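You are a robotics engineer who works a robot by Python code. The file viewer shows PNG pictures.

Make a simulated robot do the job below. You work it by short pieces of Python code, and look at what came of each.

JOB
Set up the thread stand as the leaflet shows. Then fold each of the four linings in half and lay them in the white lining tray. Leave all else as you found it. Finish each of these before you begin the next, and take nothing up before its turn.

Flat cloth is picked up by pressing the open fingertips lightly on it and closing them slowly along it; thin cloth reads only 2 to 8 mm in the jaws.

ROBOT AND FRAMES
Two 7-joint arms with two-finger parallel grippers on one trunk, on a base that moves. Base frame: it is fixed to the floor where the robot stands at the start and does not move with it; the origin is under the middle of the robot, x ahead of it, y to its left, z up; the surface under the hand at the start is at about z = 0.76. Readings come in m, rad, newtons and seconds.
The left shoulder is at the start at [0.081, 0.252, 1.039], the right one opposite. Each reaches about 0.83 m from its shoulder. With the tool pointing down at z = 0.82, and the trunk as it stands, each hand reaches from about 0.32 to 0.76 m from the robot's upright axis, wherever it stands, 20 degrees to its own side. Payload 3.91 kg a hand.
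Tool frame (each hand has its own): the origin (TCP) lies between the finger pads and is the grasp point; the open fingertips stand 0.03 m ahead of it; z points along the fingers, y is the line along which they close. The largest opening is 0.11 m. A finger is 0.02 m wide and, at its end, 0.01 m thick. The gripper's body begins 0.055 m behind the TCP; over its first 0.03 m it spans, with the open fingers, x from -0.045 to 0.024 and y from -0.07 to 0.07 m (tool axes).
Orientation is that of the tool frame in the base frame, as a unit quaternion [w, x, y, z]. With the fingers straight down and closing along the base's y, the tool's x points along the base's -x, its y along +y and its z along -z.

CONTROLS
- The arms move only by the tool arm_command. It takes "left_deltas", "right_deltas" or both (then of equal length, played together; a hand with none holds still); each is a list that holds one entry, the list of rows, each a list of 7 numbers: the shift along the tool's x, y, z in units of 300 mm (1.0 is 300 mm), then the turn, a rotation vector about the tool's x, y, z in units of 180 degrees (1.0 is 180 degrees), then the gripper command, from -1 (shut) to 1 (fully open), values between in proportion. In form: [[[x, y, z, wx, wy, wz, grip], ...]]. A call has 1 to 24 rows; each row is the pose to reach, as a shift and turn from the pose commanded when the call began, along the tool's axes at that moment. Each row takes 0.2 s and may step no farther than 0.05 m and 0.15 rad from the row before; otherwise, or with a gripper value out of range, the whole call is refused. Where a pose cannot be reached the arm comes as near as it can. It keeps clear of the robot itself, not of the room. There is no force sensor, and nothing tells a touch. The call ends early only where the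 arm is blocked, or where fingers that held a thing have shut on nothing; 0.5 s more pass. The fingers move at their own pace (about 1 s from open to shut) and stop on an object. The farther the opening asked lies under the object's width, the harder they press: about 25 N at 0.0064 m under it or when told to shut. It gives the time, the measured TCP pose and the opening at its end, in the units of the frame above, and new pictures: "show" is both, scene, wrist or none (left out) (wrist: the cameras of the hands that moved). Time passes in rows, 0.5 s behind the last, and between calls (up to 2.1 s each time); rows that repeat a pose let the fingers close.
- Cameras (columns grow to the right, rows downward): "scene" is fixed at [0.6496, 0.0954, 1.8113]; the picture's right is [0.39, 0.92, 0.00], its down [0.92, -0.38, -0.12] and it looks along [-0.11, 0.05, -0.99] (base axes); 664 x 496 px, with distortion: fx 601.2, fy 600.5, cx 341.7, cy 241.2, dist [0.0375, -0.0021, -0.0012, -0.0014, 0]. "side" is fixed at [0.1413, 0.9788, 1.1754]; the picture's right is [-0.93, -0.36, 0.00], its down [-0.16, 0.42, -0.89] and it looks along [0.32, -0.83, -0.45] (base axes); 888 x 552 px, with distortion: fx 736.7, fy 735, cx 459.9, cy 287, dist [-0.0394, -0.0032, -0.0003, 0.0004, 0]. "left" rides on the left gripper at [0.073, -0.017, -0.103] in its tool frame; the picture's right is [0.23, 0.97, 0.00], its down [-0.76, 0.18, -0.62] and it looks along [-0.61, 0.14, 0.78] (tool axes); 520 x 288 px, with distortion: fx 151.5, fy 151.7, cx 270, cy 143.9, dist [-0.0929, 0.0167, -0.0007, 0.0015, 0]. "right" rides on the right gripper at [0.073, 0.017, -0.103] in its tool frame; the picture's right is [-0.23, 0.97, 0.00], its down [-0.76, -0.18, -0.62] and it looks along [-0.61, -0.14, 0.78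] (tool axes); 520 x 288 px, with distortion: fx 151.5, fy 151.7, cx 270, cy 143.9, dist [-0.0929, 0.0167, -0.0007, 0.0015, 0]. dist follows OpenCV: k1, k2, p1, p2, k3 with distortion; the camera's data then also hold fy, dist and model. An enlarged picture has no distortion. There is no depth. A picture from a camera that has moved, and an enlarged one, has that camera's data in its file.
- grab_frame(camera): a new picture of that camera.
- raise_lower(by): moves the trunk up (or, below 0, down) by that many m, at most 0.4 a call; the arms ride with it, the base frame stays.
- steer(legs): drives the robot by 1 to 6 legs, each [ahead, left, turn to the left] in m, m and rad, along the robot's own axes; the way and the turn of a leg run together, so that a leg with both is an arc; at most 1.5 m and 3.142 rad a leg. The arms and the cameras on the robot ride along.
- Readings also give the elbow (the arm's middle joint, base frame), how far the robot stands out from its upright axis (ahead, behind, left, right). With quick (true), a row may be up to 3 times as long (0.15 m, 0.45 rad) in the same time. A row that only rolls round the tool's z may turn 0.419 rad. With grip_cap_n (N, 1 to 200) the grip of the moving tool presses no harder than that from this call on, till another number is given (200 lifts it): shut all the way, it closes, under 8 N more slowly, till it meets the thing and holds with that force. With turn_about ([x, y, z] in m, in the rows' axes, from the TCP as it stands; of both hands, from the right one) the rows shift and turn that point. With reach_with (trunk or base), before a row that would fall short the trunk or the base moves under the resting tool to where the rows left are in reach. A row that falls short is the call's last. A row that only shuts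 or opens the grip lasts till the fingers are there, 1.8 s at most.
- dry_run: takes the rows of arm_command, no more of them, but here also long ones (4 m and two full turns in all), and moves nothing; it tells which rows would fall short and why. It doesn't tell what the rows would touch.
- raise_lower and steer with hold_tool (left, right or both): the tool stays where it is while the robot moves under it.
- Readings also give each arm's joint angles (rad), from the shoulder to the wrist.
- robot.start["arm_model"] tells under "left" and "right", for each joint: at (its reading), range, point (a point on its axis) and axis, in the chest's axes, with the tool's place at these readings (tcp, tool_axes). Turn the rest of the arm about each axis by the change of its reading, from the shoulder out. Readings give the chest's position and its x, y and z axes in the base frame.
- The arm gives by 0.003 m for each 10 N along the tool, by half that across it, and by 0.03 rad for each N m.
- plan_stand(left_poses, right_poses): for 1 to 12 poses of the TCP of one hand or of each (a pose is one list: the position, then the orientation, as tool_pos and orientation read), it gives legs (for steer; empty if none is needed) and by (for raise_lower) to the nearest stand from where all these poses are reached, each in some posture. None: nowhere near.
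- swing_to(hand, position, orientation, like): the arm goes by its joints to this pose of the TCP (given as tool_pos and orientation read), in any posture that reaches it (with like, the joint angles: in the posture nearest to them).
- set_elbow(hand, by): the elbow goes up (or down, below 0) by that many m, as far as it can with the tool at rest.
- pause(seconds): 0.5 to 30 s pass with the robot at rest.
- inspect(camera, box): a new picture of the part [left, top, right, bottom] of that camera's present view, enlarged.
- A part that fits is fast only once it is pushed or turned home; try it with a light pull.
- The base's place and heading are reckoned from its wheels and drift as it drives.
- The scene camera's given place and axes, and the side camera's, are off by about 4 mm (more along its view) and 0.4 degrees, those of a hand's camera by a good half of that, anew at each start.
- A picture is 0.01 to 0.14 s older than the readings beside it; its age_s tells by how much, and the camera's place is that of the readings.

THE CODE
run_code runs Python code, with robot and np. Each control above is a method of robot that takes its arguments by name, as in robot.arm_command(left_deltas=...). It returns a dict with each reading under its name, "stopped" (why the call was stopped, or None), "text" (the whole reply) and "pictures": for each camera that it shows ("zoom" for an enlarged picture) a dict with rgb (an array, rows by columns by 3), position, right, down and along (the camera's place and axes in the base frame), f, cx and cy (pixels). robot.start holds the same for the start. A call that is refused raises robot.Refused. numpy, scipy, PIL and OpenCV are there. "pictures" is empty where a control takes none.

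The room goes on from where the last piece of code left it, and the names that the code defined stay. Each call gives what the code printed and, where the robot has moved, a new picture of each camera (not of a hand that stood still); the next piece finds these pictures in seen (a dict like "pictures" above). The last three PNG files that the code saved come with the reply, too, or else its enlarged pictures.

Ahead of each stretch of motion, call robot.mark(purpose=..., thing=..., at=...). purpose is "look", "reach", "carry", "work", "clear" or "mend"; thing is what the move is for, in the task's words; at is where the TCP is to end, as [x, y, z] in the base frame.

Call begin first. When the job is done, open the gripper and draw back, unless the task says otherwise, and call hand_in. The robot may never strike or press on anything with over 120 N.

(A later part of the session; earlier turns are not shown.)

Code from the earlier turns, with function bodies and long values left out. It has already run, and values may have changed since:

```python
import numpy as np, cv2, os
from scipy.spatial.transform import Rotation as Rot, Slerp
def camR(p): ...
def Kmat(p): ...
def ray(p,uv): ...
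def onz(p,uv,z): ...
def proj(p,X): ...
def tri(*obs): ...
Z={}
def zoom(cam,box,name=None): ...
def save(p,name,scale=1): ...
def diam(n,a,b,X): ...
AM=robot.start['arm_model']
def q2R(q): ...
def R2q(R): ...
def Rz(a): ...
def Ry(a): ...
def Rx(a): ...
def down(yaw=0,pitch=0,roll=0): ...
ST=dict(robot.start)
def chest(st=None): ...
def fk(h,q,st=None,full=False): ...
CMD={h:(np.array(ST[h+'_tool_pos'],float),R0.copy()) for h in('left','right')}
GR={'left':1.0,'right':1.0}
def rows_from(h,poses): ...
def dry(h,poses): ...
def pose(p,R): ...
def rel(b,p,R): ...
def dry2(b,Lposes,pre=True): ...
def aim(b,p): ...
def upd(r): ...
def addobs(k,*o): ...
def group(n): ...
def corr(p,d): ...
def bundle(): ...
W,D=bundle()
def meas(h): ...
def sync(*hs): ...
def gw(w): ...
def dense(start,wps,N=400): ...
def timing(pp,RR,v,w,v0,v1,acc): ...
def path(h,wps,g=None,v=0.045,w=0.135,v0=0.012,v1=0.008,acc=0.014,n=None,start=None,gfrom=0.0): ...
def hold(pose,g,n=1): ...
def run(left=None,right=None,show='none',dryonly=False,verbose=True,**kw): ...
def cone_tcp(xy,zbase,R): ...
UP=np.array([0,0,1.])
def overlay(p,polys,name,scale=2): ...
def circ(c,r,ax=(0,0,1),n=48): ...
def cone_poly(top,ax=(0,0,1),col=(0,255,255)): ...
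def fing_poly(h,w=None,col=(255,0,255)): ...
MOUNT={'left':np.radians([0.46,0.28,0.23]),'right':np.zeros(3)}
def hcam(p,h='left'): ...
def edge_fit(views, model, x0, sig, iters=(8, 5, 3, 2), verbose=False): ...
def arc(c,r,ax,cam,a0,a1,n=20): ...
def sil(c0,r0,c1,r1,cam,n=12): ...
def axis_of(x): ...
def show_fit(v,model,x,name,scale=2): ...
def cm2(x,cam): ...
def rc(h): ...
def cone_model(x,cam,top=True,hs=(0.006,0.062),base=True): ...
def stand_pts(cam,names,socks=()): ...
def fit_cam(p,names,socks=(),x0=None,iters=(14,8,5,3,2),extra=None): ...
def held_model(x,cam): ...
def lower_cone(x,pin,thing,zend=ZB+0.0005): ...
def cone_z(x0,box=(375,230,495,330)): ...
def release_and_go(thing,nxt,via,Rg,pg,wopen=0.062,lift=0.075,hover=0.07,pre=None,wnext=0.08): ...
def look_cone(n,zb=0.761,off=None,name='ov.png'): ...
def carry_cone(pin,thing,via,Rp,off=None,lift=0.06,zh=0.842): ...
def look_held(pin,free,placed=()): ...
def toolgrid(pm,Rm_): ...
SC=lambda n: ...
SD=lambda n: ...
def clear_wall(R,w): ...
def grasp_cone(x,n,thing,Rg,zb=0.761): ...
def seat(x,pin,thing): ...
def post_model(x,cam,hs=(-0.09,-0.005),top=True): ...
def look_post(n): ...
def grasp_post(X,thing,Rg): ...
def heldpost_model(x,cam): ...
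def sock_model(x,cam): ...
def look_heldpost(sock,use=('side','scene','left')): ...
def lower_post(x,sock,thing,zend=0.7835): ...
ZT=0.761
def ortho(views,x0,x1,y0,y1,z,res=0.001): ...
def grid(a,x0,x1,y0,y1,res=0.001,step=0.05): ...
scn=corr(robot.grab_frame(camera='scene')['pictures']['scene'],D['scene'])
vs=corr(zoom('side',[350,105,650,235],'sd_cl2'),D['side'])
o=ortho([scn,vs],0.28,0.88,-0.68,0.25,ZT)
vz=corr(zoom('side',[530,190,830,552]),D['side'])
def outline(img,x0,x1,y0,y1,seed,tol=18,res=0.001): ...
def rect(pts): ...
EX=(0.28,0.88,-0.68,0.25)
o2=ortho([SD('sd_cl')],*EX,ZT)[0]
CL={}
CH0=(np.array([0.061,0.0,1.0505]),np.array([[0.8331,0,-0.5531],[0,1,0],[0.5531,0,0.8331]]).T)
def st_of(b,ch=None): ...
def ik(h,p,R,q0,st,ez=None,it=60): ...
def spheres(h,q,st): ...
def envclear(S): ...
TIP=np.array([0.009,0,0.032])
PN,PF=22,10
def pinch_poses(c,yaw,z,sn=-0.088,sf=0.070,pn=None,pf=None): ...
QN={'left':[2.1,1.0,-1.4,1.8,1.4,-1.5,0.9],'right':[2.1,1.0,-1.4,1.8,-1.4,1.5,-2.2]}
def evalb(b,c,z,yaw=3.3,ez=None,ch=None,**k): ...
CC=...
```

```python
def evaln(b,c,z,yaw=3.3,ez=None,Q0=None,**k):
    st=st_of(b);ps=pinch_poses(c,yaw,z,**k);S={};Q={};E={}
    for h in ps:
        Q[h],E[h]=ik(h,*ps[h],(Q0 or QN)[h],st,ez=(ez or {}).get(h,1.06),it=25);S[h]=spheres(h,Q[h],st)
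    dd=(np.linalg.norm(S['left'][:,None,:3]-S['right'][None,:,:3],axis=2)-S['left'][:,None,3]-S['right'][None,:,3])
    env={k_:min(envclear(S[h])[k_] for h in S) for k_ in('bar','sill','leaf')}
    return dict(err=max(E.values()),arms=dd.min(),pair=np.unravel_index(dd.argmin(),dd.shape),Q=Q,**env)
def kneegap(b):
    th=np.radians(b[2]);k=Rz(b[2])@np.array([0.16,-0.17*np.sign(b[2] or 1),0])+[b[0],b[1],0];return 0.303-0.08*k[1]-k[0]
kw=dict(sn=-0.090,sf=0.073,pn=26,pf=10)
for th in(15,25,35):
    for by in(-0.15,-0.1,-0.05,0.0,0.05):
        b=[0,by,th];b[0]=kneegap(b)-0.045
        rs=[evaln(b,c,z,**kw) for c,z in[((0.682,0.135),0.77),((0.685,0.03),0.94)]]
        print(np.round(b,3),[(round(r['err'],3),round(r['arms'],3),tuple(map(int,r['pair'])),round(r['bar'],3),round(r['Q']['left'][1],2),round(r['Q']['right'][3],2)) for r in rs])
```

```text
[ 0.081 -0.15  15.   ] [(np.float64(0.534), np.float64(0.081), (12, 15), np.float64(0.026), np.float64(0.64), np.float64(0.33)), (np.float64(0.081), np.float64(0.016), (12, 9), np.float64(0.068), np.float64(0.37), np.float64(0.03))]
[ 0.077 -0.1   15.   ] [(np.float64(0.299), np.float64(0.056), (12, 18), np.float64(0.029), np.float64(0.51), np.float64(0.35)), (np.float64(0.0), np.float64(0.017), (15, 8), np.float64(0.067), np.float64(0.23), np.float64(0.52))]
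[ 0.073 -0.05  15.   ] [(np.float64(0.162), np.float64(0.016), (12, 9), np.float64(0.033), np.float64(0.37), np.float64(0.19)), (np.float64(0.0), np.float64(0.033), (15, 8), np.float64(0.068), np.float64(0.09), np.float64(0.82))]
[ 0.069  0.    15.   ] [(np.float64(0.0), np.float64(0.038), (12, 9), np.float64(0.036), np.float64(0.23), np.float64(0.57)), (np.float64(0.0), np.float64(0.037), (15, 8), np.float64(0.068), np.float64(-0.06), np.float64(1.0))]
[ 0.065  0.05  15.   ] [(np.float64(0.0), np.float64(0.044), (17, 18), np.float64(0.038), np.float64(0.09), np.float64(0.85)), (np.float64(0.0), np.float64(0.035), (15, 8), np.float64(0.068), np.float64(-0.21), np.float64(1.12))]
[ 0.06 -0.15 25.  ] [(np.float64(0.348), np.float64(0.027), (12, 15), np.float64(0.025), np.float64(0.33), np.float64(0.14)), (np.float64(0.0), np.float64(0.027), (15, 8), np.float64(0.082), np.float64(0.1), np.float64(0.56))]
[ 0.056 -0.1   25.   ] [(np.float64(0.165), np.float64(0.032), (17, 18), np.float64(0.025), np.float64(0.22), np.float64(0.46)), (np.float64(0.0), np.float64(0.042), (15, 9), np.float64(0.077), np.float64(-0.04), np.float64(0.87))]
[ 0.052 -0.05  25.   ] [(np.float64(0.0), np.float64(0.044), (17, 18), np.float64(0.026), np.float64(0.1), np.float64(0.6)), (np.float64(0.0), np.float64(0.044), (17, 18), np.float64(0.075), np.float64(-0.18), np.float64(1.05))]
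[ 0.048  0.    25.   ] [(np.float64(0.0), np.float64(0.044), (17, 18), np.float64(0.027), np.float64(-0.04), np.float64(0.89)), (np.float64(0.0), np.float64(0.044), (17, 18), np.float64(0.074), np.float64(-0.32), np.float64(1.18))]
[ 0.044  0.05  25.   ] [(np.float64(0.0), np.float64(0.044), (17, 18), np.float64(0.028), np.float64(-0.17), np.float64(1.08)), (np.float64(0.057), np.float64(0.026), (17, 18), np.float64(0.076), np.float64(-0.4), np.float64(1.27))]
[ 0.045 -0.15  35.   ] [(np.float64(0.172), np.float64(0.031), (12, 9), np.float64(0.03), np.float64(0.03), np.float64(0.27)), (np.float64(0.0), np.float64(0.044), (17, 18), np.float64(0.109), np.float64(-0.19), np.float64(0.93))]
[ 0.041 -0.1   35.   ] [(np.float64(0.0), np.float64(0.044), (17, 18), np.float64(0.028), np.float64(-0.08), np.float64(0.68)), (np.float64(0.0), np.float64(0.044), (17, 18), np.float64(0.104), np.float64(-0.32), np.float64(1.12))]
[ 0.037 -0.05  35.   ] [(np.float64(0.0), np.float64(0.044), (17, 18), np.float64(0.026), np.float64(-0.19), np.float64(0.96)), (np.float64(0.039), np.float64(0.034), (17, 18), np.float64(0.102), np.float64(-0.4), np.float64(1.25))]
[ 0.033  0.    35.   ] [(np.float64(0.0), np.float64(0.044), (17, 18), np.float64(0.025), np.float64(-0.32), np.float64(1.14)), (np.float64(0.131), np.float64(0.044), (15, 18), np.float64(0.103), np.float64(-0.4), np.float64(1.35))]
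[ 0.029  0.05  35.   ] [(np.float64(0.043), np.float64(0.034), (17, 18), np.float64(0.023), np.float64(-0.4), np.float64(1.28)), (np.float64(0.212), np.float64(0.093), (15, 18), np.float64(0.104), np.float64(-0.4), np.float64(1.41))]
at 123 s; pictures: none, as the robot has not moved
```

```python
PN,PF=25,10;kw=dict(sn=-0.090,sf=0.073)
def base(): 
    b=ST['robot x, y, heading'];return (b[0],b[1],np.degrees(b[2]))
def rel(b,p,R):
    c=base();Rb=Rz(c[2]-b[2]); return Rb@(np.array(p,float)-[b[0],b[1],0])+[c[0],c[1],0],Rb@R
def fmt(r): return 'err %.3f arms %.3f %s bar %.3f sill %.3f leaf %.3f'%(r['err'],r['arms'],tuple(map(int,r['pair'])),r['bar'],r['sill'],r['leaf'])+' L '+str(np.round(r['Q']['left'],2))+' R '+str(np.round(r['Q']['right'],2))
def dryb(b,seq):
    L=[(CMD['left'][0]+UP*0.04,CMD['left'][1],1.),(np.array([0.42,0.05,1.0]),down(0,15),1.)];Rr=[(*CMD['right'],1.),(np.array([0.55,-0.45,0.98]),down(0,10),1.)]
    for c,z in seq:
        ps=pinch_poses(c,3.3,z,**kw);L.append((*rel(b,*ps['left']),1.));Rr.append((*rel(b,*ps['right']),1.))
    return robot.dry_run(left_deltas=[rows_from('left',L)],right_deltas=[rows_from('right',Rr)])['text']
sync('right')
for n,bs in dict(red=[(-0.06,-0.17,15),(-0.10,-0.17,15),(-0.08,-0.2,15)],tan=[(0.07,-0.10,15),(0.07,-0.13,15)],teal=[(-0.05,-0.45,15)],purple=[(0.09,-0.42,15)]).items():
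    for b in bs:
        print(n,b,round(kneegap(b),3))
        for z in(ZT,0.94): print('   ',fmt(evaln(b,CC[n],z,**kw)))
        print('   ',dryb(b,[(CC[n],0.94),(CC[n],ZT)])[:250])
b=(0.066,0.01,15);print('tray',kneegap(b))
seq=[((0.685,0.02),0.94),((0.685,0.03),0.87),((0.680,0.135),0.77)]
for c,z in seq: print('   ',fmt(evaln(b,c,z,**kw)))
print(dryb(b,seq))
```

```text
red (-0.06, -0.17, 15) 0.188
    err 0.000 arms 0.042 (17, 18) bar 0.148 sill 0.286 leaf 0.336 L [ 2.25 -0.16 -1.85  1.88  1.14 -1.39  1.93] R [ 2.26  0.58 -1.88  1.77 -1.71  1.28 -1.72]
    err 0.000 arms 0.042 (17, 18) bar 0.146 sill 0.292 leaf 0.346 L [ 2.19 -0.15 -1.27  1.85  1.24 -1.92  1.68] R [ 2.2   0.56 -1.26  1.71 -1.67  1.86 -1.82]
    every row is in reach
red (-0.1, -0.17, 15) 0.228
    err 0.000 arms 0.042 (17, 18) bar 0.170 sill 0.286 leaf 0.336 L [ 2.25 -0.16 -1.86  1.75  1.16 -1.33  1.81] R [ 2.26  0.55 -1.89  1.61 -1.67  1.25 -1.85]
    err 0.000 arms 0.042 (17, 18) bar 0.168 sill 0.292 leaf 0.376 L [ 2.19 -0.15 -1.28  1.72  1.2  -1.86  1.55] R [ 2.19  0.53 -1.26  1.55 -1.71  1.84 -1.95]
    every row is in reach
red (-0.08, -0.2, 15) 0.21
    err 0.000 arms 0.042 (17, 18) bar 0.159 sill 0.286 leaf 0.336 L [ 2.25 -0.06 -1.86  1.9   1.12 -1.36  1.86] R [ 2.25  0.48 -1.88  1.62 -1.67  1.27 -1.77]
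    err 0.000 arms 0.042 (17, 18) bar 0.158 sill 0.292 leaf 0.362 L [ 2.19 -0.06 -1.28  1.87  1.24 -1.89  1.61] R [ 2.19  0.46 -1.26  1.57 -1.71  1.85 -1.87]
    every row is in reach
tan (0.07, -0.1, 15) 0.052
    err 0.000 arms 0.042 (17, 18) bar 0.112 sill 0.058 leaf 0.251 L [ 2.26 -0.34 -1.9   1.36  1.28 -1.22  1.6 ] R [ 2.26  0.59 -1.92  1.4  -1.59  1.2  -2.11]
    err 0.000 arms 0.041 (15, 9) bar 0.111 sill 0.071 leaf 0.250 L [ 2.2  -0.33 -1.28  1.32  1.09 -1.78  1.34] R [ 2.19  0.57 -1.25  1.35 -1.77  1.81 -2.2 ]
    left hand would fall short: row 3, 4 (row 3: the arm would meet the robot's body; short by 0.037 m and 0.017 rad; another posture of the arm reaches the last pose; with reach_with the robot looks for a place from which the rows are in reach)
tan (0.07, -0.13, 15) 0.055
    err 0.000 arms 0.042 (17, 18) bar 0.112 sill 0.058 leaf 0.248 L [ 2.25 -0.25 -1.89  1.46  1.25 -1.23  1.61] R [ 2.26  0.51 -1.92  1.35 -1.57  1.21 -2.08]
    err 0.000 arms 0.042 (17, 18) bar 0.110 sill 0.071 leaf 0.247 L [ 2.2  -0.24 -1.28  1.43  1.12 -1.78  1.36] R [ 2.19  0.49 -1.24  1.29 -1.79  1.81 -2.18]
    left hand would fall short: row 3 (row 3: the arm would meet the robot's body; short by 0.007 m and 0.0 rad; another posture of the arm reaches the last pose; with reach_with the robot looks for a place from which the rows are in reach)
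teal (-0.05, -0.45, 15) 0.2
    err 0.000 arms 0.042 (17, 18) bar 0.387 sill 0.281 leaf 0.497 L [ 2.25 -0.21 -1.85  1.77  1.16 -1.37  1.88] R [ 2.26  0.62 -1.89  1.74 -1.7   1.26 -1.79]
    err 0.000 arms 0.042 (17, 18) bar 0.384 sill 0.287 leaf 0.495 L [ 2.19 -0.21 -1.28  1.74  1.2  -1.9   1.62] R [ 2.2   0.6  -1.26  1.69 -1.67  1.85 -1.89]
    every row is in reach
purple (0.09, -0.42, 15) 0.058
    err 0.000 arms 0.042 (17, 18) bar 0.370 sill 0.052 leaf 0.424 L [ 2.25 -0.28 -1.89  1.39  1.27 -1.22  1.59] R [ 2.26  0.52 -1.93  1.33 -1.56  1.2  -2.12]
    err 0.000 arms 0.040 (15, 9) bar 0.367 sill 0.066 leaf 0.422 L [ 2.2  -0.27 -1.28  1.36  1.11 -1.77  1.33] R [ 2.19  0.5  -1.24  1.27 -1.79  1.81 -2.22]
    left hand would fall short: row 3, 4 (row 3: the arm would meet the robot's body; short by 0.018 m and 0.017 rad; another posture of the arm reaches the last pose; with reach_with the robot looks for a place from which the rows are in reach)
tray 0.04747633758653963
    err 0.000 arms 0.034 (15, 8) bar 0.068 sill 0.041 leaf 0.130 L [ 2.19 -0.13 -1.29  1.45  1.14 -1.75  1.28] R [ 2.19  0.31 -1.19  1.04 -1.89  1.81 -2.27]
    err 0.000 arms 0.042 (17, 18) bar 0.068 sill 0.015 leaf 0.111 L [ 2.22 -0.06 -1.53  1.53  1.2  -1.53  1.39] R [ 2.21  0.34 -1.51  1.09 -1.7   1.57 -2.2 ]
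    err 0.000 arms 0.038 (12, 9) bar 0.038 sill 0.023 leaf 0.018 L [ 2.24  0.2  -1.86  1.74  1.16 -1.21  1.46] R [ 2.28 -0.1  -2.26  0.64 -1.05  1.16 -2.3 ]
every row is in reach
at 123 s; pictures: scene, side
```

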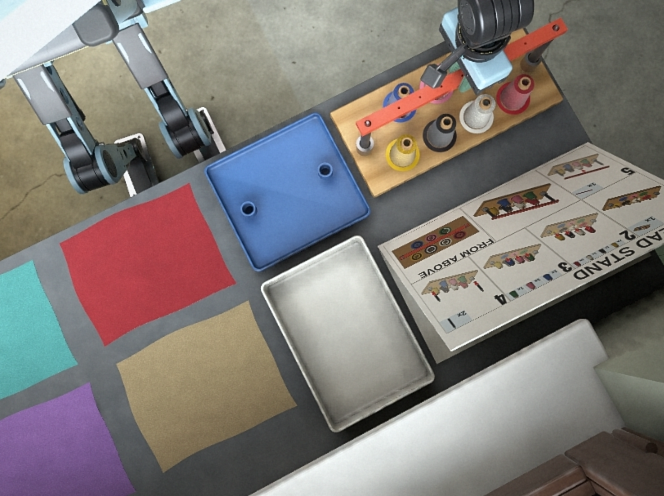

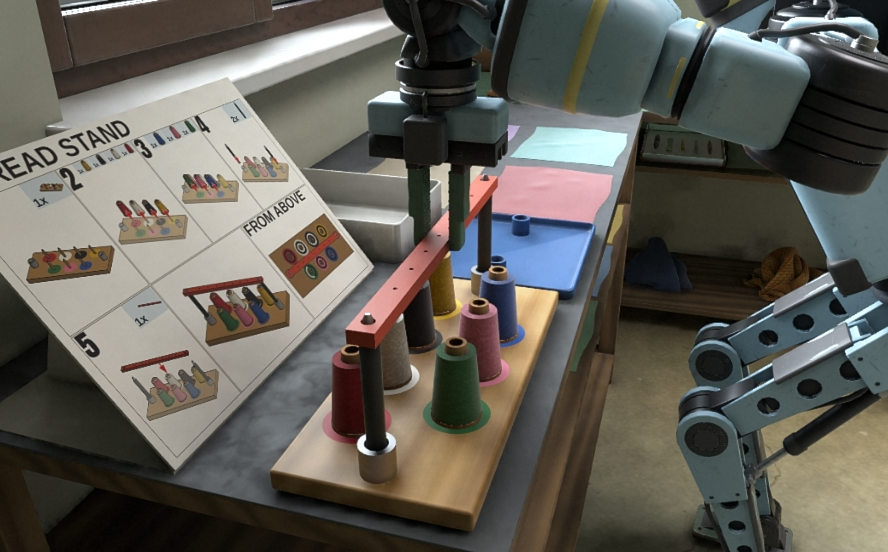

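```python
p0,R=CMD['left'];pc_=p0+UP*(meas('left')[0][2]-p0[2])
robot.mark(purpose='work',thing='red guide bar',at=list(pc_-UP*0.007))
run([(pc_-UP*0.007,R,-1)])
a=zoom('side',[310,290,440,380],'sd_pL')
run([(pc_+UP*0.002,R,-1)])
a=zoom('side',[310,290,440,380],'sd_pL')
```

```text
left t 123.0 rows 1 pos [0.3817 0.4094 0.9389] err mm [-0.  -0.7  6.8] rot err deg [ 0.09 -0.24  0.16] w 0.0215 q [2.126, 1.655, -1.292, 1.686, 1.599, -1.815, 1.698] elbow [0.083, 0.3908, 1.0509]
left t 123.7 rows 1 pos [0.3821 0.4108 0.9408] err mm [ 0.4  0.7 -0.3] rot err deg [-0.   -0.    0.16] w 0.0215 q [2.126, 1.651, -1.283, 1.681, 1.597, -1.829, 1.696] elbow [0.084, 0.3911, 1.0509]
at 124 s; pictures: scene, side, 340_zoom.png, 342_zoom.png
```

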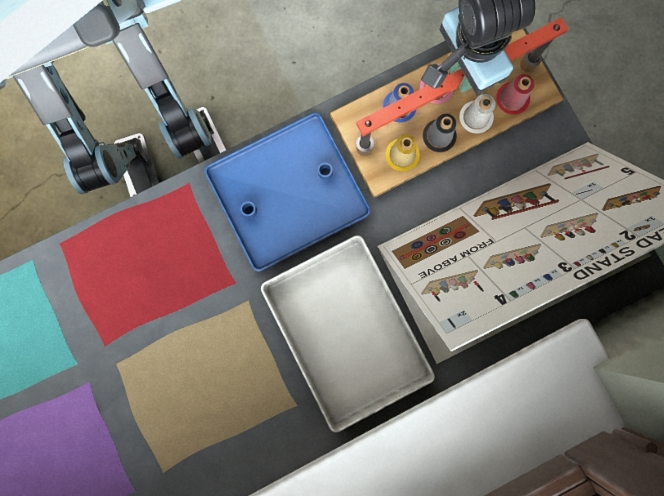

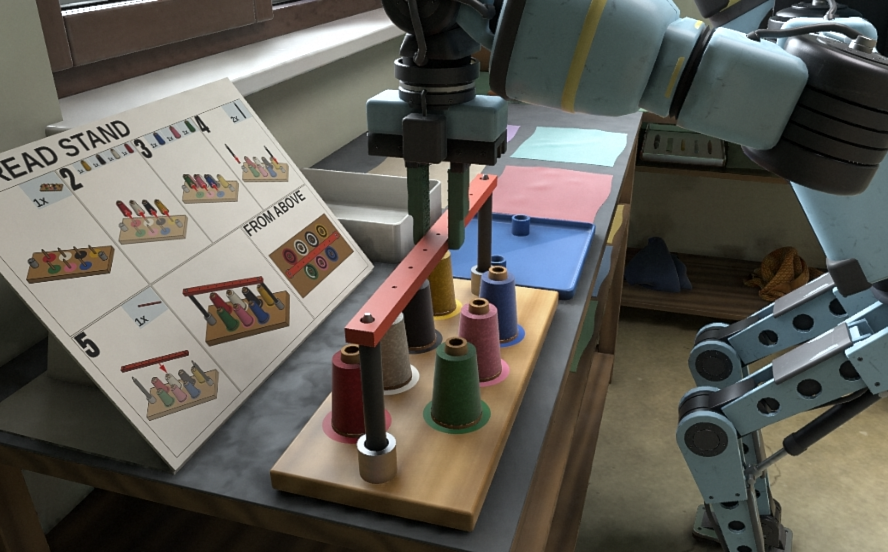

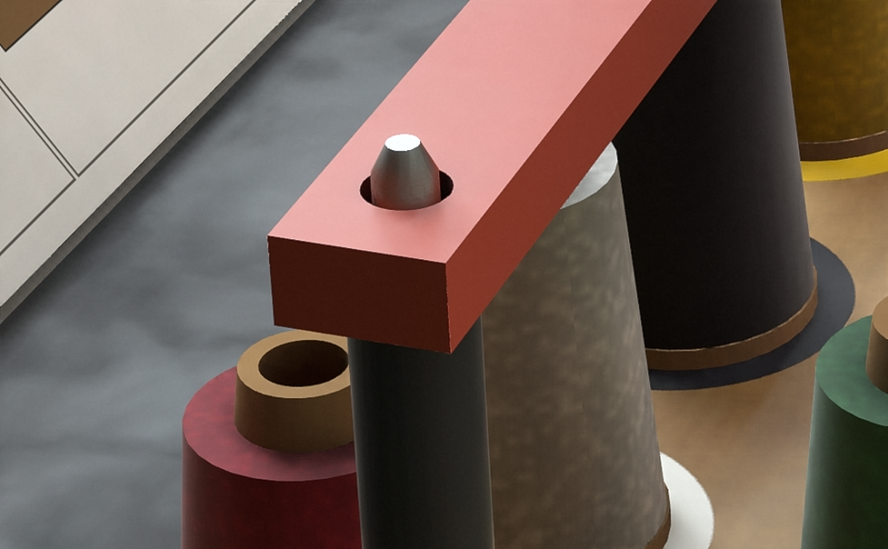

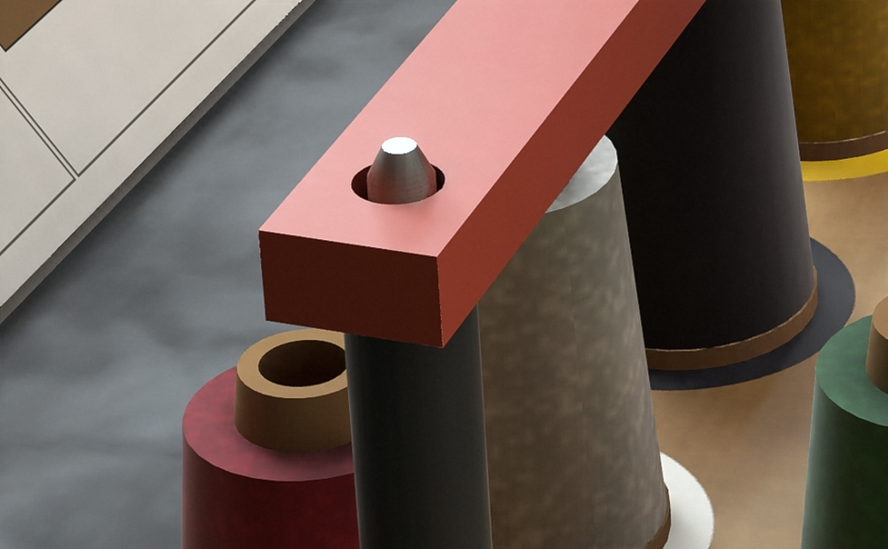

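```python
def check(L,Rr,step=1,label=''):
    n=max(len(L),len(Rr));Q={h:np.array(ST[h+'_joint angles']) for h in('left','right')};worst={};seq={'left':L,'right':Rr}
    for i in range(0,n,step):
        S={}
        for h in Q:
            p,R,_=seq[h][min(i,len(seq[h])-1)];Q[h],e=ik(h,np.array(p),R,Q[h],ST,it=30);S[h]=spheres(h,Q[h],ST)
            worst['-err']=min(worst.get('-err',(9,0)),(round(-e,3),i))
            for k,v in envclear(S[h]).items(): worst[k]=min(worst.get(k,(9,0)),(round(float(v),3),i))
        dd=(np.linalg.norm(S['left'][:,None,:3]-S['right'][None,:,:3],axis=2)-S['left'][:,None,3]-S['right'][None,:,3]).min()
        worst['arms']=min(worst.get('arms',(9,0)),(round(float(dd),3),i))
    print(label,{k:(float(v[0]),v[1]) for k,v in worst.items()},'end q',{h:np.round(Q[h],2) for h in Q},'elbows',[fk(h,Q[h],ST,True)[2][3].round(3) for h in Q])
STAND={'red':(-0.08,-0.20,15),'tan':(0.07,-0.17,15),'teal':(-0.055,-0.50,15),'purple':(0.095,-0.47,15),'tray':(0.066,0.01,15)}
WO=0.036
ps=pinch_poses(CC['red'],3.3,0.815,**kw);hl=rel(STAND['red'],*ps['left']);hr=rel(STAND['red'],*ps['right']);print(hl[0],hr[0])
R=CMD['left'][1]
L0=[(pc_,R,-1),(pc_,R,gw(0.042))]
L=path('left',[(pc_+UP*0.032,R),([0.44,0.33,0.978],down(75,8)),([0.47,0.05,0.93],down(25,20)),hl],start=(pc_,R),g=gw(WO))
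L=[(p,R_,gw(0.042) if i<3 else g) for i,(p,R_,g) in enumerate(L)]
sync('right');Rr=path('right',[([0.56,-0.47,0.92],down(-6,7)),hr],g=gw(WO),n=len(L)-3)
check(L,Rr)
t=run(L,Rr,dryonly=True)
```

```text
[ 0.4019 -0.2959  0.8478] [ 0.5698 -0.3318  0.8481]
 {'-err': (-0.0, 0), 'bar': (0.04, 0), 'sill': (0.231, 16), 'leaf': (0.199, 8), 'arms': (0.038, 18)} end q {'left': array([ 2.04, -0.03, -1.55,  1.93,  1.04, -1.7 ,  1.7 ]), 'right': array([ 2.14,  0.53, -1.57,  1.67, -1.76,  1.53, -1.79])} elbows [array([0.41 , 0.017, 1.005]), array([ 0.38 , -0.59 ,  1.038])]
dry 21 rows: every row is in reach
at 124 s; pictures: scene, side
```

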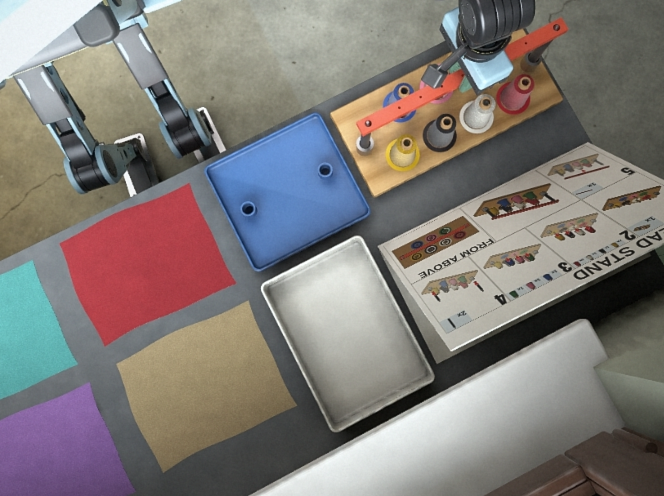

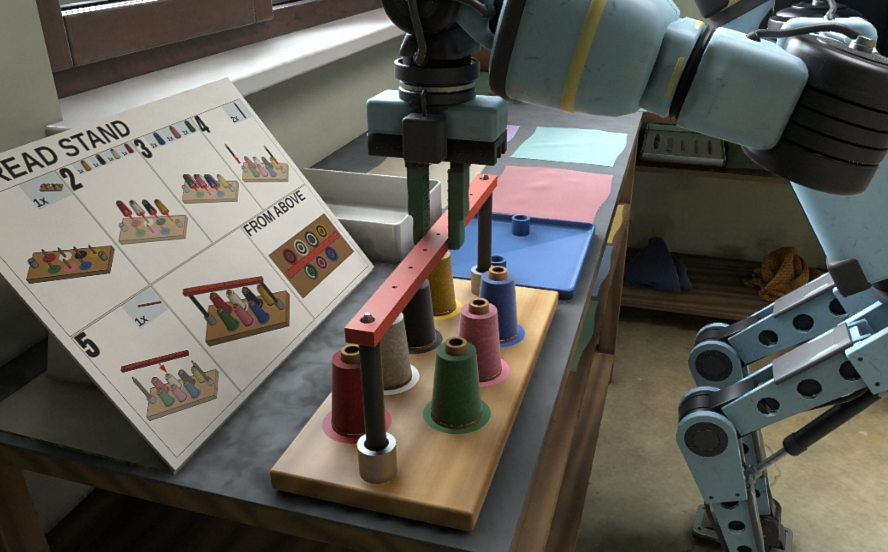

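```python
def leg_to(b):
    c=base();th=np.radians(b[2]-c[2]);d=(Rz(c[2]).T@np.array([b[0]-c[0],b[1]-c[1],0]))[:2]
    V=np.eye(2) if abs(th)<1e-4 else np.array([[np.sin(th),-(1-np.cos(th))],[1-np.cos(th),np.sin(th)]])/th
    a=np.linalg.solve(V,d);return [float(a[0]),float(a[1]),float(th)]
def drive(b):
    r=upd(robot.steer(legs=[leg_to(b)]));sync('left','right')
    print('drove: t',r['time_s'],r['stopped'],np.round(base(),4),'L',r['left_tool_pos'],'R',r['right_tool_pos'],'w',r['left_width'],r['right_width'],'chest',r['chest position'])
    if r['stopped']: print(r['text']);raise RuntimeError
    return r
robot.mark(purpose='clear',thing='red guide bar',at=list(pc_+UP*0.032))
run(L0,verbose=False)
robot.mark(purpose='reach',thing='red lining',at=list(pinch_poses(CC['red'],3.3,ZT,**kw)['left'][0]))
run(L,Rr)
r=drive(STAND['red'])
```

```text
left t 129.1 rows 21 pos [ 0.4002 -0.296   0.8486] err mm [-1.7 -0.1  0.8] rot err deg [-0.26  0.06  0.05] w 0.0357 q [2.079, -0.026, -1.58, 1.932, 1.065, -1.66, 1.728] elbow [0.412, 0.017, 1.0171]
right t 129.1 rows 21 pos [ 0.5692 -0.3323  0.8468] err mm [-0.6 -0.5 -1.3] rot err deg [-0.36 -0.11  0.32] w 0.0365 q [2.128, 0.531, -1.56, 1.672, -1.77, 1.536, -1.798] elbow [0.3801, -0.5901, 1.0341]
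drove: t 130.7 None [-0.0763 -0.1996 15.5845] L [0.3375, -0.187, 0.8489] R [0.5101, -0.176, 0.8472] w 0.0357 0.0365 chest [-0.0148, -0.1819, 1.0532]
at 131 s; pictures: scene, right, left, side
```

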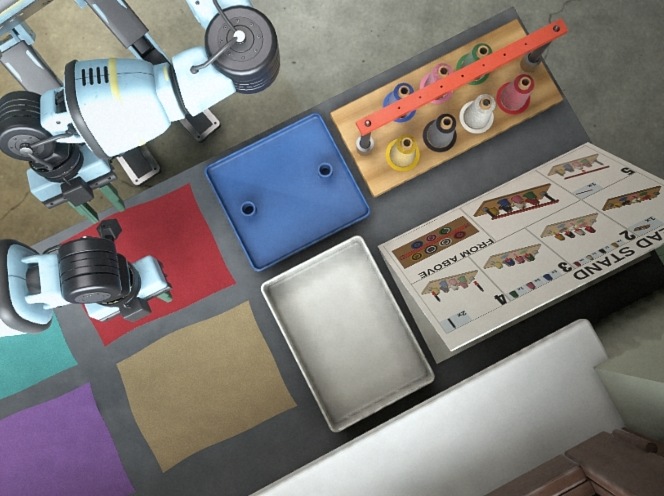

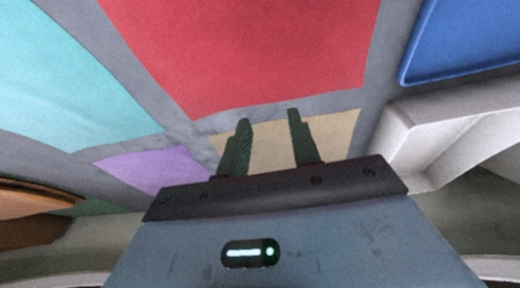

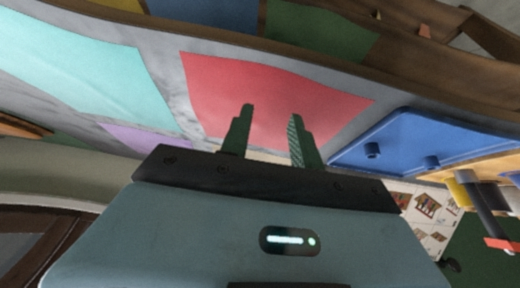

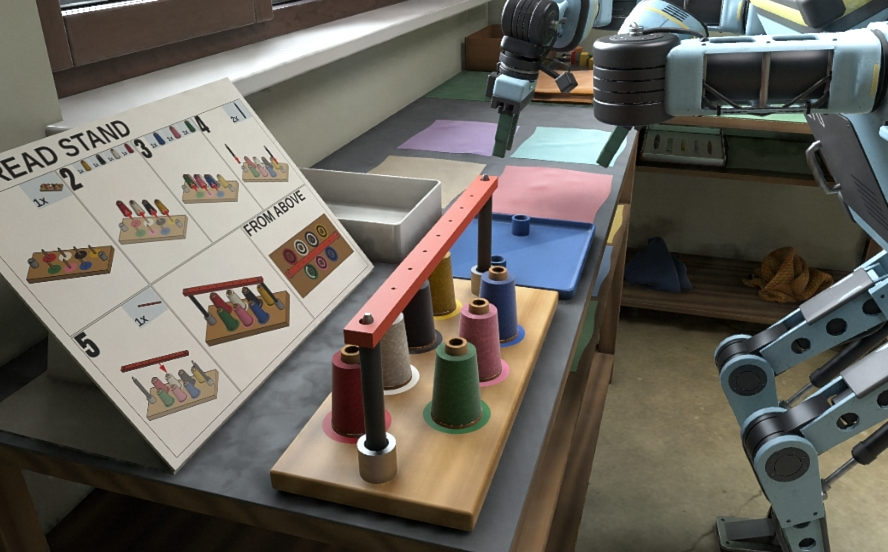

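```python
save(zoom('side',[250,150,580,500]),'ov1.png')
def smooth_outline(pts,n=120):
    idx=np.linspace(0,len(pts)-1,n).astype(int);k=np.ones(7)/7
    q=np.c_[[np.convolve(np.r_[pts[-3:,j],pts[:,j],pts[:3,j]],k,'valid') for j in(0,1)]].T
    return np.c_[q[idx],np.full(n,ZT)]
# purple has the same outline as the others, moved
OUT={n:smooth_outline(CL[n]) for n in('red','tan')}
OUT['teal']=OUT['red']+np.r_[CC['teal']-CC['red'],0];OUT['purple']=OUT['tan']+np.r_[CC['purple']-CC['tan'],0]
def fit_plane_cam(p,names,x0=None,iters=(20,12,8,5,3,2),sig=None):
    c=np.array(p['position'])
    def vis(q):
        d=(q-c)@camR(p).T;return d[:,2]>0.03
    polys=[OUT[n][vis(OUT[n])] for n in names];polys=[q for q in polys if len(q)>3]
    def model(x,cam):
        Rm=Rot.from_rotvec(x[3:]).as_matrix();return [(q-c-x[:3])@Rm+c for q in polys]
    x,e=edge_fit([p],model,np.zeros(6) if x0 is None else x0,sig or [.006,.006,.002,.002,.002,.004],iters=iters)
    return corr(p,x),x,e
for i,h in enumerate(('left','right')):
    p=hcam(zoom(h,[120,0,420,170],h[0]+'7'),h)
    pc,xc,e=fit_plane_cam(p,['red'] if h=='left' else ['red','tan']);print(h,xc[:3]*1000,np.degrees(xc[3:]),e)
    overlay(pc,[(OUT[n],(0,255,255)) for n in('red','tan')]+[((q-p['position'])@Rot.from_rotvec(xc[3:]).as_matrix().T+pc['position'],c_) for q,c_ in fing_poly(h)],'ov%d.png'%(i+2))
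```

```text
left [17.1757 35.4244 23.5918] [-10.5485   6.8222  -0.0195] 0.49735562050904764
right [-6.2867  1.004   0.1899] [ 0.035  -0.7599 -0.0411] 0.008803369210320218
at 131 s; pictures: ov1.png, ov2.png, ov3.png
```

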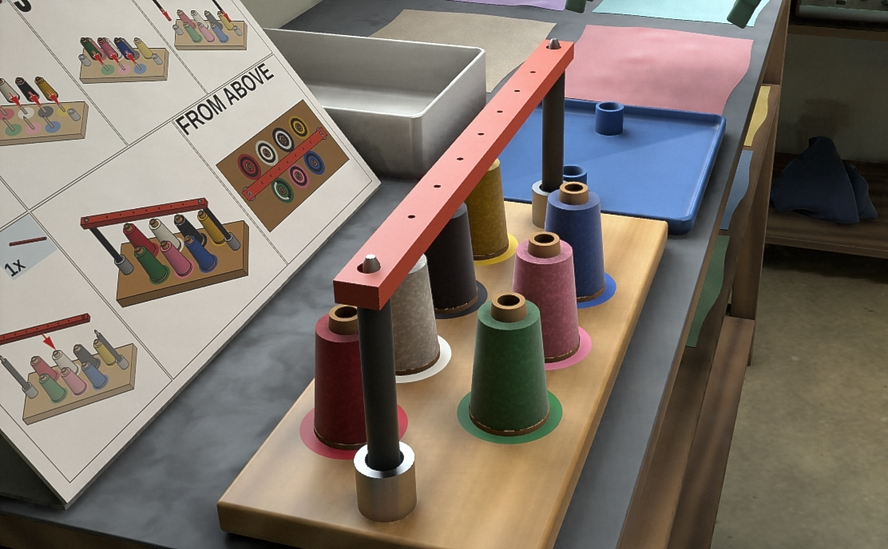

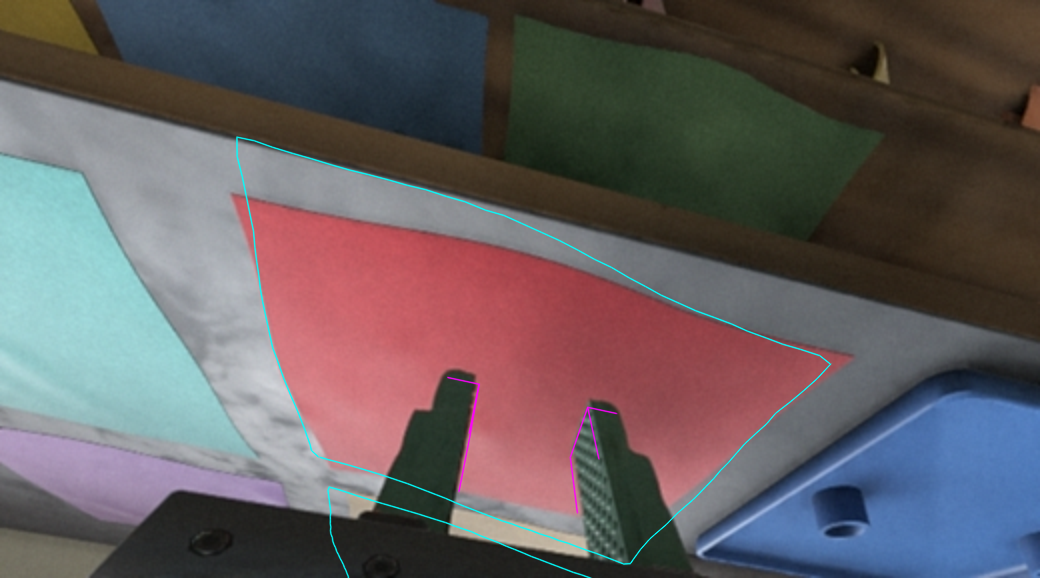

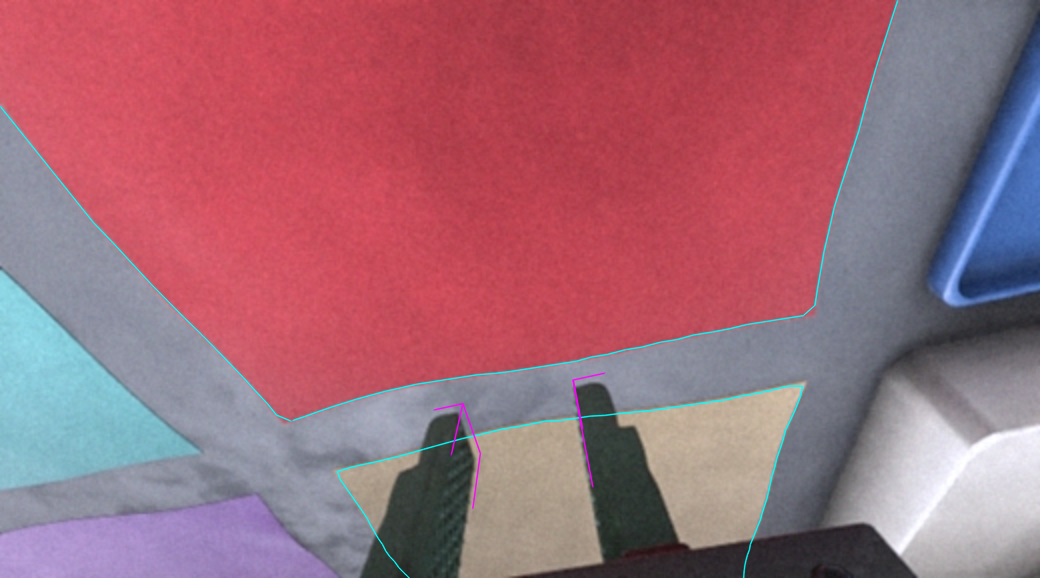

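```python
pl=hcam(Z['left7'.replace('left','l')],'left');pr_=Z['r7']
cl=onz(pl,[(115.5,97),(426.5,178)],ZT-0.001);print('left corners',cl,'mid',cl.mean(0),'len',np.linalg.norm(cl[0]-cl[1]))
cr=onz(pr_,[(144.5,211),(407.5,157.5)],ZT-0.001);print('right corners',cr,'mid',cr.mean(0),'len',np.linalg.norm(cr[0]-cr[1]))
def corners(pts,c,yaw=3.3):
    q=(pts[:,:2]-c)@Rz(yaw)[:2,:2];return np.array([pts[np.argmax(q@np.array(s))][:2] for s in[(-1,-1),(-1,1),(1,-1),(1,1)]])
cw=corners(CL['red'],CC['red']);print('world',cw,cw[:2].mean(0),cw[2:].mean(0))
def fing_poly(h,w=None,col=(255,0,255)):
    p,R=meas(h);w=ST[h+'_width'] if w is None else w;o=[]
    for s in(-1,1):
        q=np.array([[.01,s*w/2,0],[.01,s*w/2,.032],[-.01,s*w/2,.032],[-.01,s*w/2,0]]);o.append((q@R.T+p,col))
        q=np.array([[.01,s*w/2,.032],[.01,s*(w/2+.01),.032]]);o.append((q@R.T+p,col))
    return o
for i,h in enumerate(('left','right')):
    p=hcam(zoom(h,[226,95,314,145],h[0]+'8'),h);overlay(p,fing_poly(h),'ov%d.png'%(i+1))
v=corr(zoom('side',[480,95,650,185],'sd_f'),D['side']);overlay(v,fing_poly('left')+fing_poly('right'),'ov3.png',1)
```

```text
left corners [[ 0.3483 -0.2996  0.76  ]
 [ 0.3339 -0.0546  0.76  ]] mid [ 0.3411 -0.1771  0.76  ] len 0.2453854273363807
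right corners [[ 0.5442 -0.2945  0.76  ]
 [ 0.5305 -0.0521  0.76  ]] mid [ 0.5374 -0.1733  0.76  ] len 0.2428372777186807
world [[ 0.345 -0.309]
 [ 0.329 -0.065]
 [ 0.54  -0.296]
 [ 0.526 -0.053]] [ 0.337 -0.187] [ 0.533  -0.1745]
at 131 s; pictures: ov1.png, ov2.png, ov3.png
```

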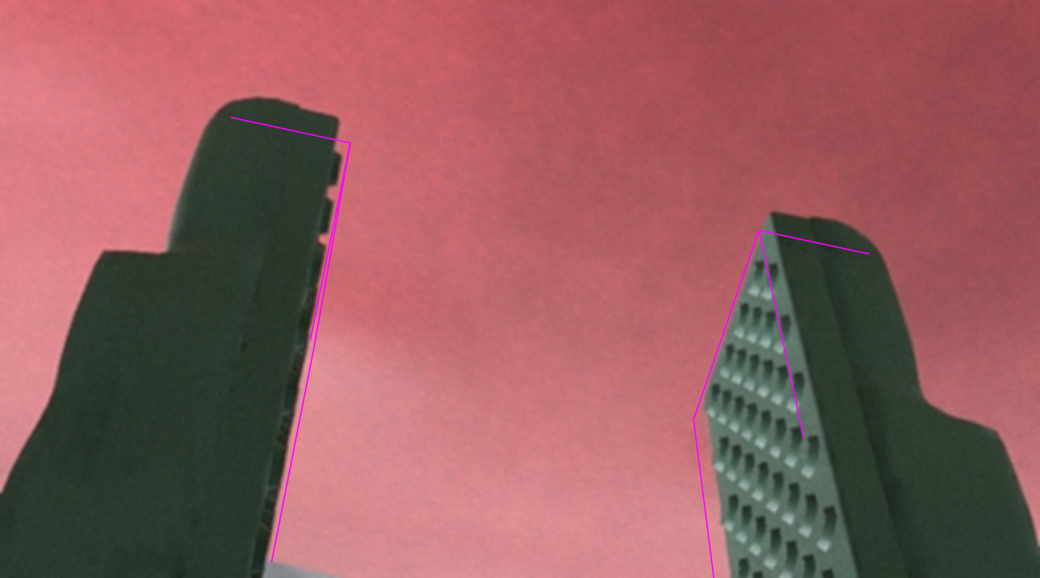

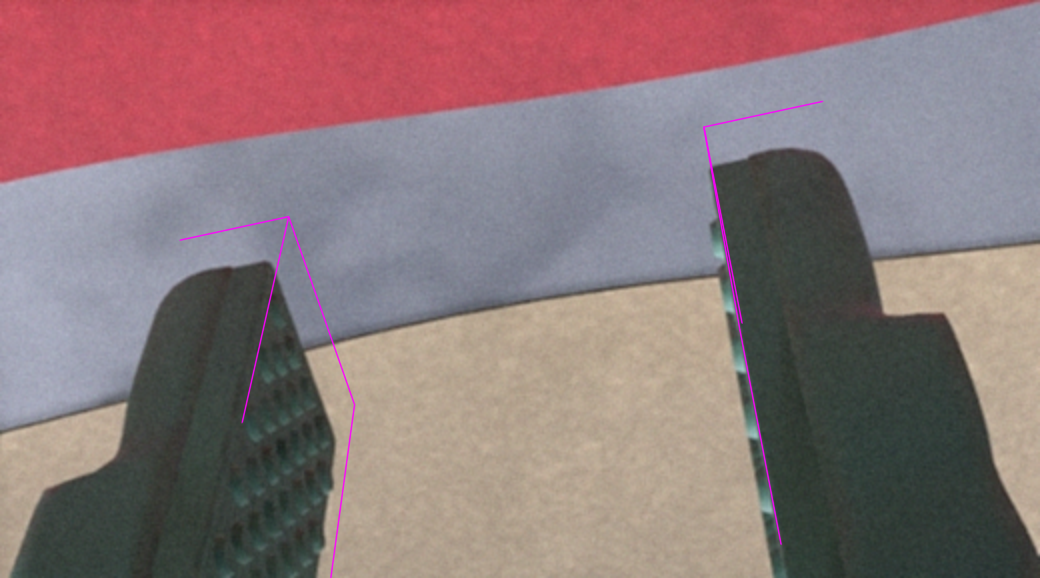

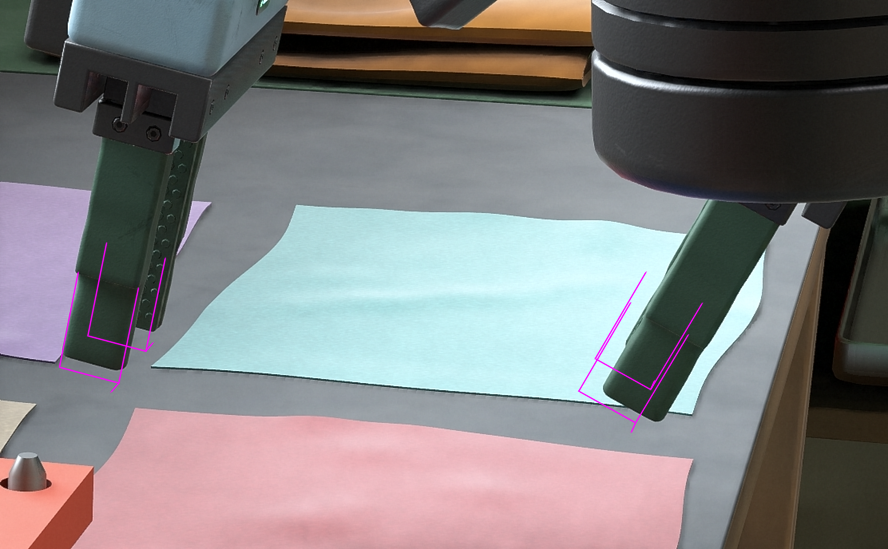

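```python
MT={'left':(0.0,0.003),'right':(0.0005,-0.0023)}
def hcam(p,h='left'):
    R=meas(h)[1];q=corr(p,np.r_[0,0,0,R@MOUNT[h]]);q['position']=q['position']+MT[h][0]*q['right']+MT[h][1]*q['down'];return q
TIP=np.array([0.009,0,0.030])
ZK={'left':ZT-0.001,'right':ZT-0.002}
cl=onz(hcam(Z['l7'],'left'),[(115.5,97),(426.5,178)],ZK['left']);cr=onz(hcam(Z['r7'],'right'),[(144.5,211),(407.5,157.5)],ZK['right'])
for c_ in(cl,cr):print(c_.mean(0),np.linalg.norm(c_[0]-c_[1]),np.degrees(np.arctan2(*(c_[1]-c_[0])[[0,1]]*[-1,1])))
def pinch_targets(cl,cr,press,yaw=3.4):
    u,v=Rz(yaw)[:,0],Rz(yaw)[:,1];o={}
    for h,m,s,pt in(('left',cl.mean(0),0.007,PN),('right',cr.mean(0),-0.027,PF)):
        R=down(yaw,pt);c=m+u*s-v*0.001;c[2]=ZK[h]-press;o[h]=(c-R@TIP,R)
    return o
def touch_down(tg,thing):
    sync('left','right');seq={}
    for h in tg:
        p,R=tg[h];z0=CMD[h][0][2]-p[2]
        seq[h]=[(p+UP*z+(CMD[h][0]-p)*[1,1,0]*f,R,GR[h]) for z,f in[(z0*0.72,0.5),(z0*0.38,0.05),(0.009,0),(0.003,0),(0,0)]]
    assert 'every row' in run(seq['left'],seq['right'],dryonly=True)
    robot.mark(purpose='reach',thing=thing,at=list(tg['left'][0]))
    return run(seq['left'],seq['right'])
tg=pinch_targets(cl,cr,0.0025);print(tg['left'][0],tg['right'][0])
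r=touch_down(tg,'red lining')
for i,h in enumerate(('left','right')): save(zoom(h,[200,75,340,165],h[0]+'8'),'ov%d.png'%(i+1),2)
save(zoom('side',[480,130,650,230],'sd_f'),'ov3.png')
```

```text
[ 0.3443 -0.1759  0.76  ] 0.2496941771616749 3.3434120193633254
[ 0.5355 -0.1725  0.759 ] 0.24186158730573545 3.2414501238967435
[ 0.3468 -0.1768  0.7885] [ 0.5122 -0.1749  0.7876]
dry 5 rows: every row is in reach
left t 132.0 rows 5 pos [ 0.3467 -0.1767  0.7934] err mm [-0.1  0.1  4.9] rot err deg [-0.13 -0.32 -0.14] w 0.0357 q [1.988, 0.007, -1.676, 1.902, 0.941, -1.581, 1.702] elbow [0.257, 0.127, 0.9839]
right t 132.0 rows 5 pos [ 0.512  -0.1751  0.7879] err mm [-0.2 -0.2  0.3] rot err deg [-0.21  0.01  0.26] w 0.0365 q [2.033, 0.518, -1.606, 1.635, -1.854, 1.447, -1.791] elbow [0.3969, -0.472, 1.0049]
at 132 s; pictures: scene, right, left, side, ov1.png, ov2.png, ov3.png
```

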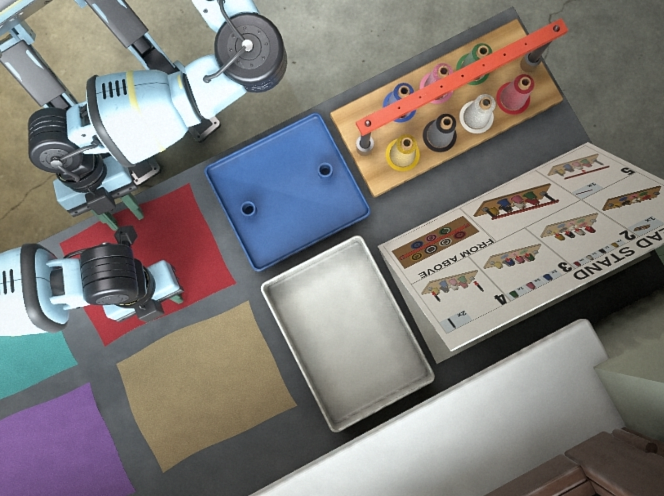

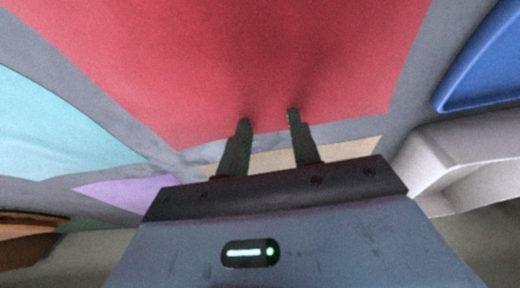

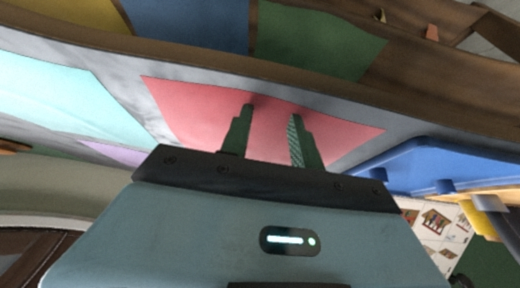

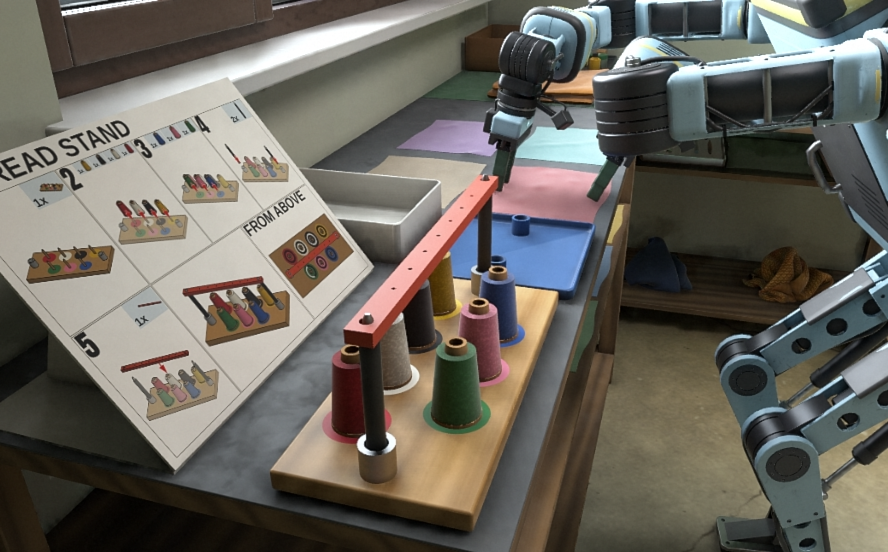

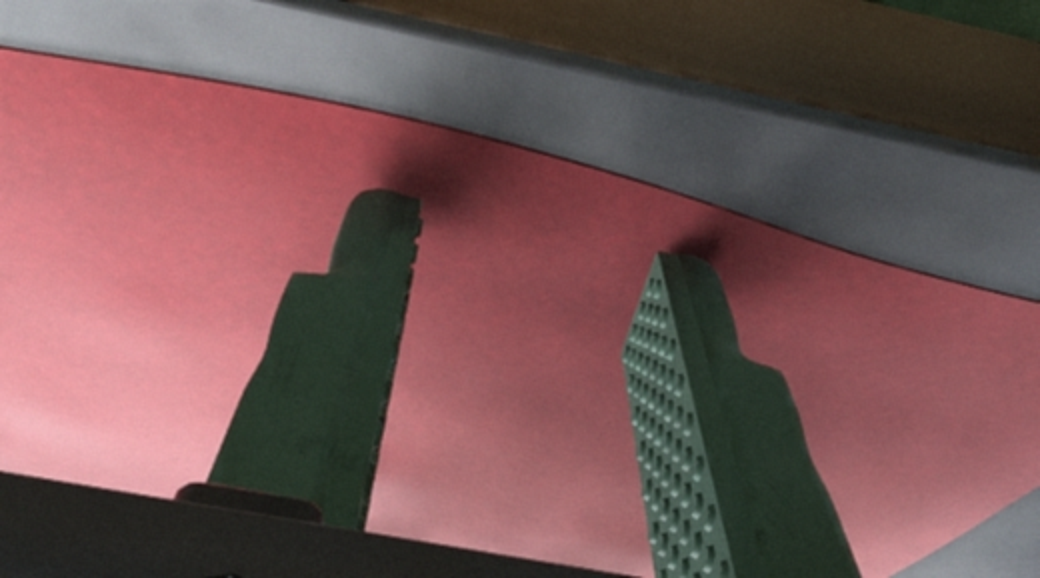

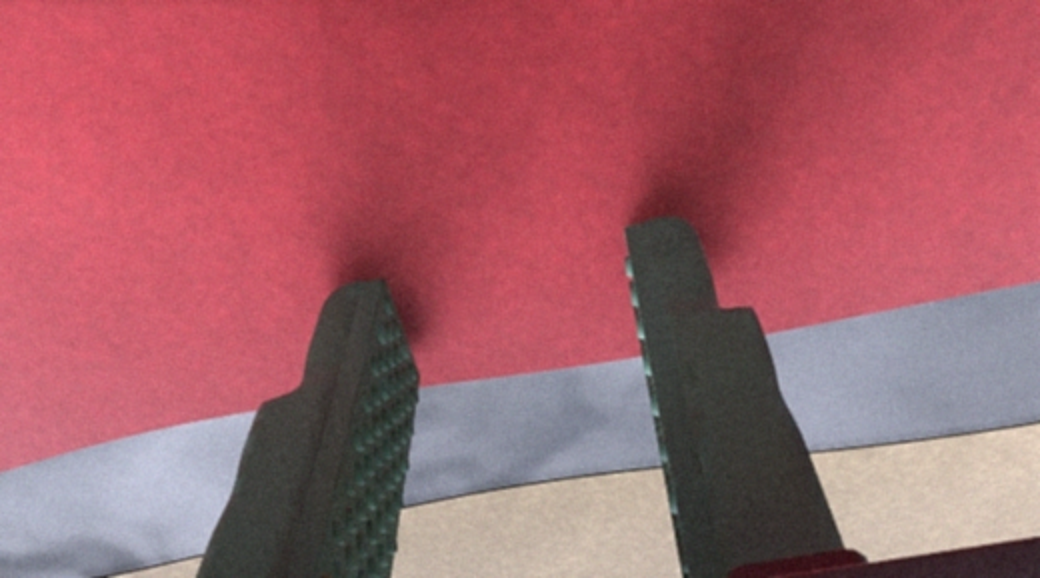

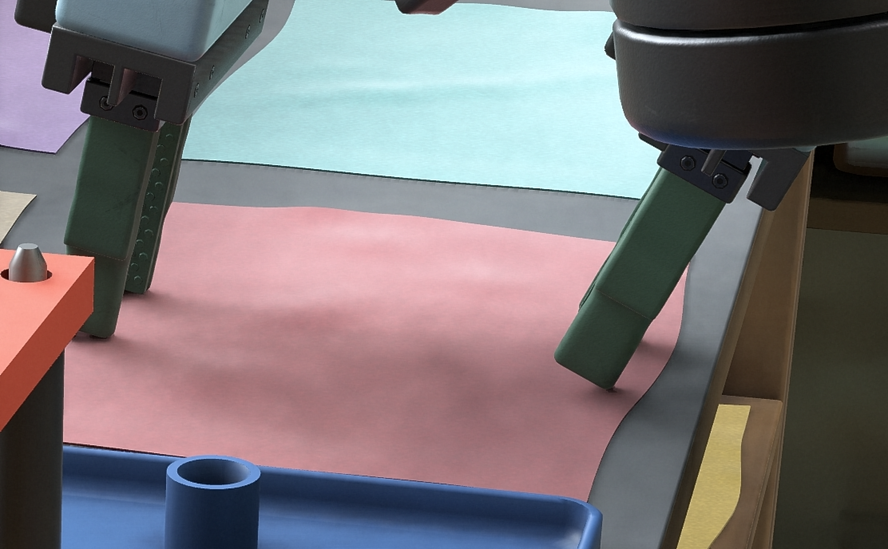

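```python
def nudge(dl,dr,thing):
    s={h:[(CMD[h][0]+UP*d,CMD[h][1],GR[h])] for h,d in(('left',dl),('right',dr))}
    robot.mark(purpose='reach',thing=thing,at=list(s['left'][0][0]));return run(s['left'],s['right'])
r=nudge(0.0026,-0.003,'red lining')
```

```text
left t 132.5 rows 1 pos [ 0.3467 -0.1768  0.7934] err mm [-0.1 -0.   2.3] rot err deg [ 0.01 -0.32 -0.23] w 0.0357 q [2.004, 0.003, -1.688, 1.901, 0.953, -1.569, 1.71] elbow [0.258, 0.1258, 0.989]
right t 132.5 rows 1 pos [ 0.5121 -0.1752  0.7878] err mm [-0.1 -0.3  3.2] rot err deg [-0.09  0.01  0.27] w 0.0365 q [2.032, 0.518, -1.604, 1.634, -1.854, 1.447, -1.792] elbow [0.397, -0.473, 1.004]
at 133 s; pictures: scene, side
```

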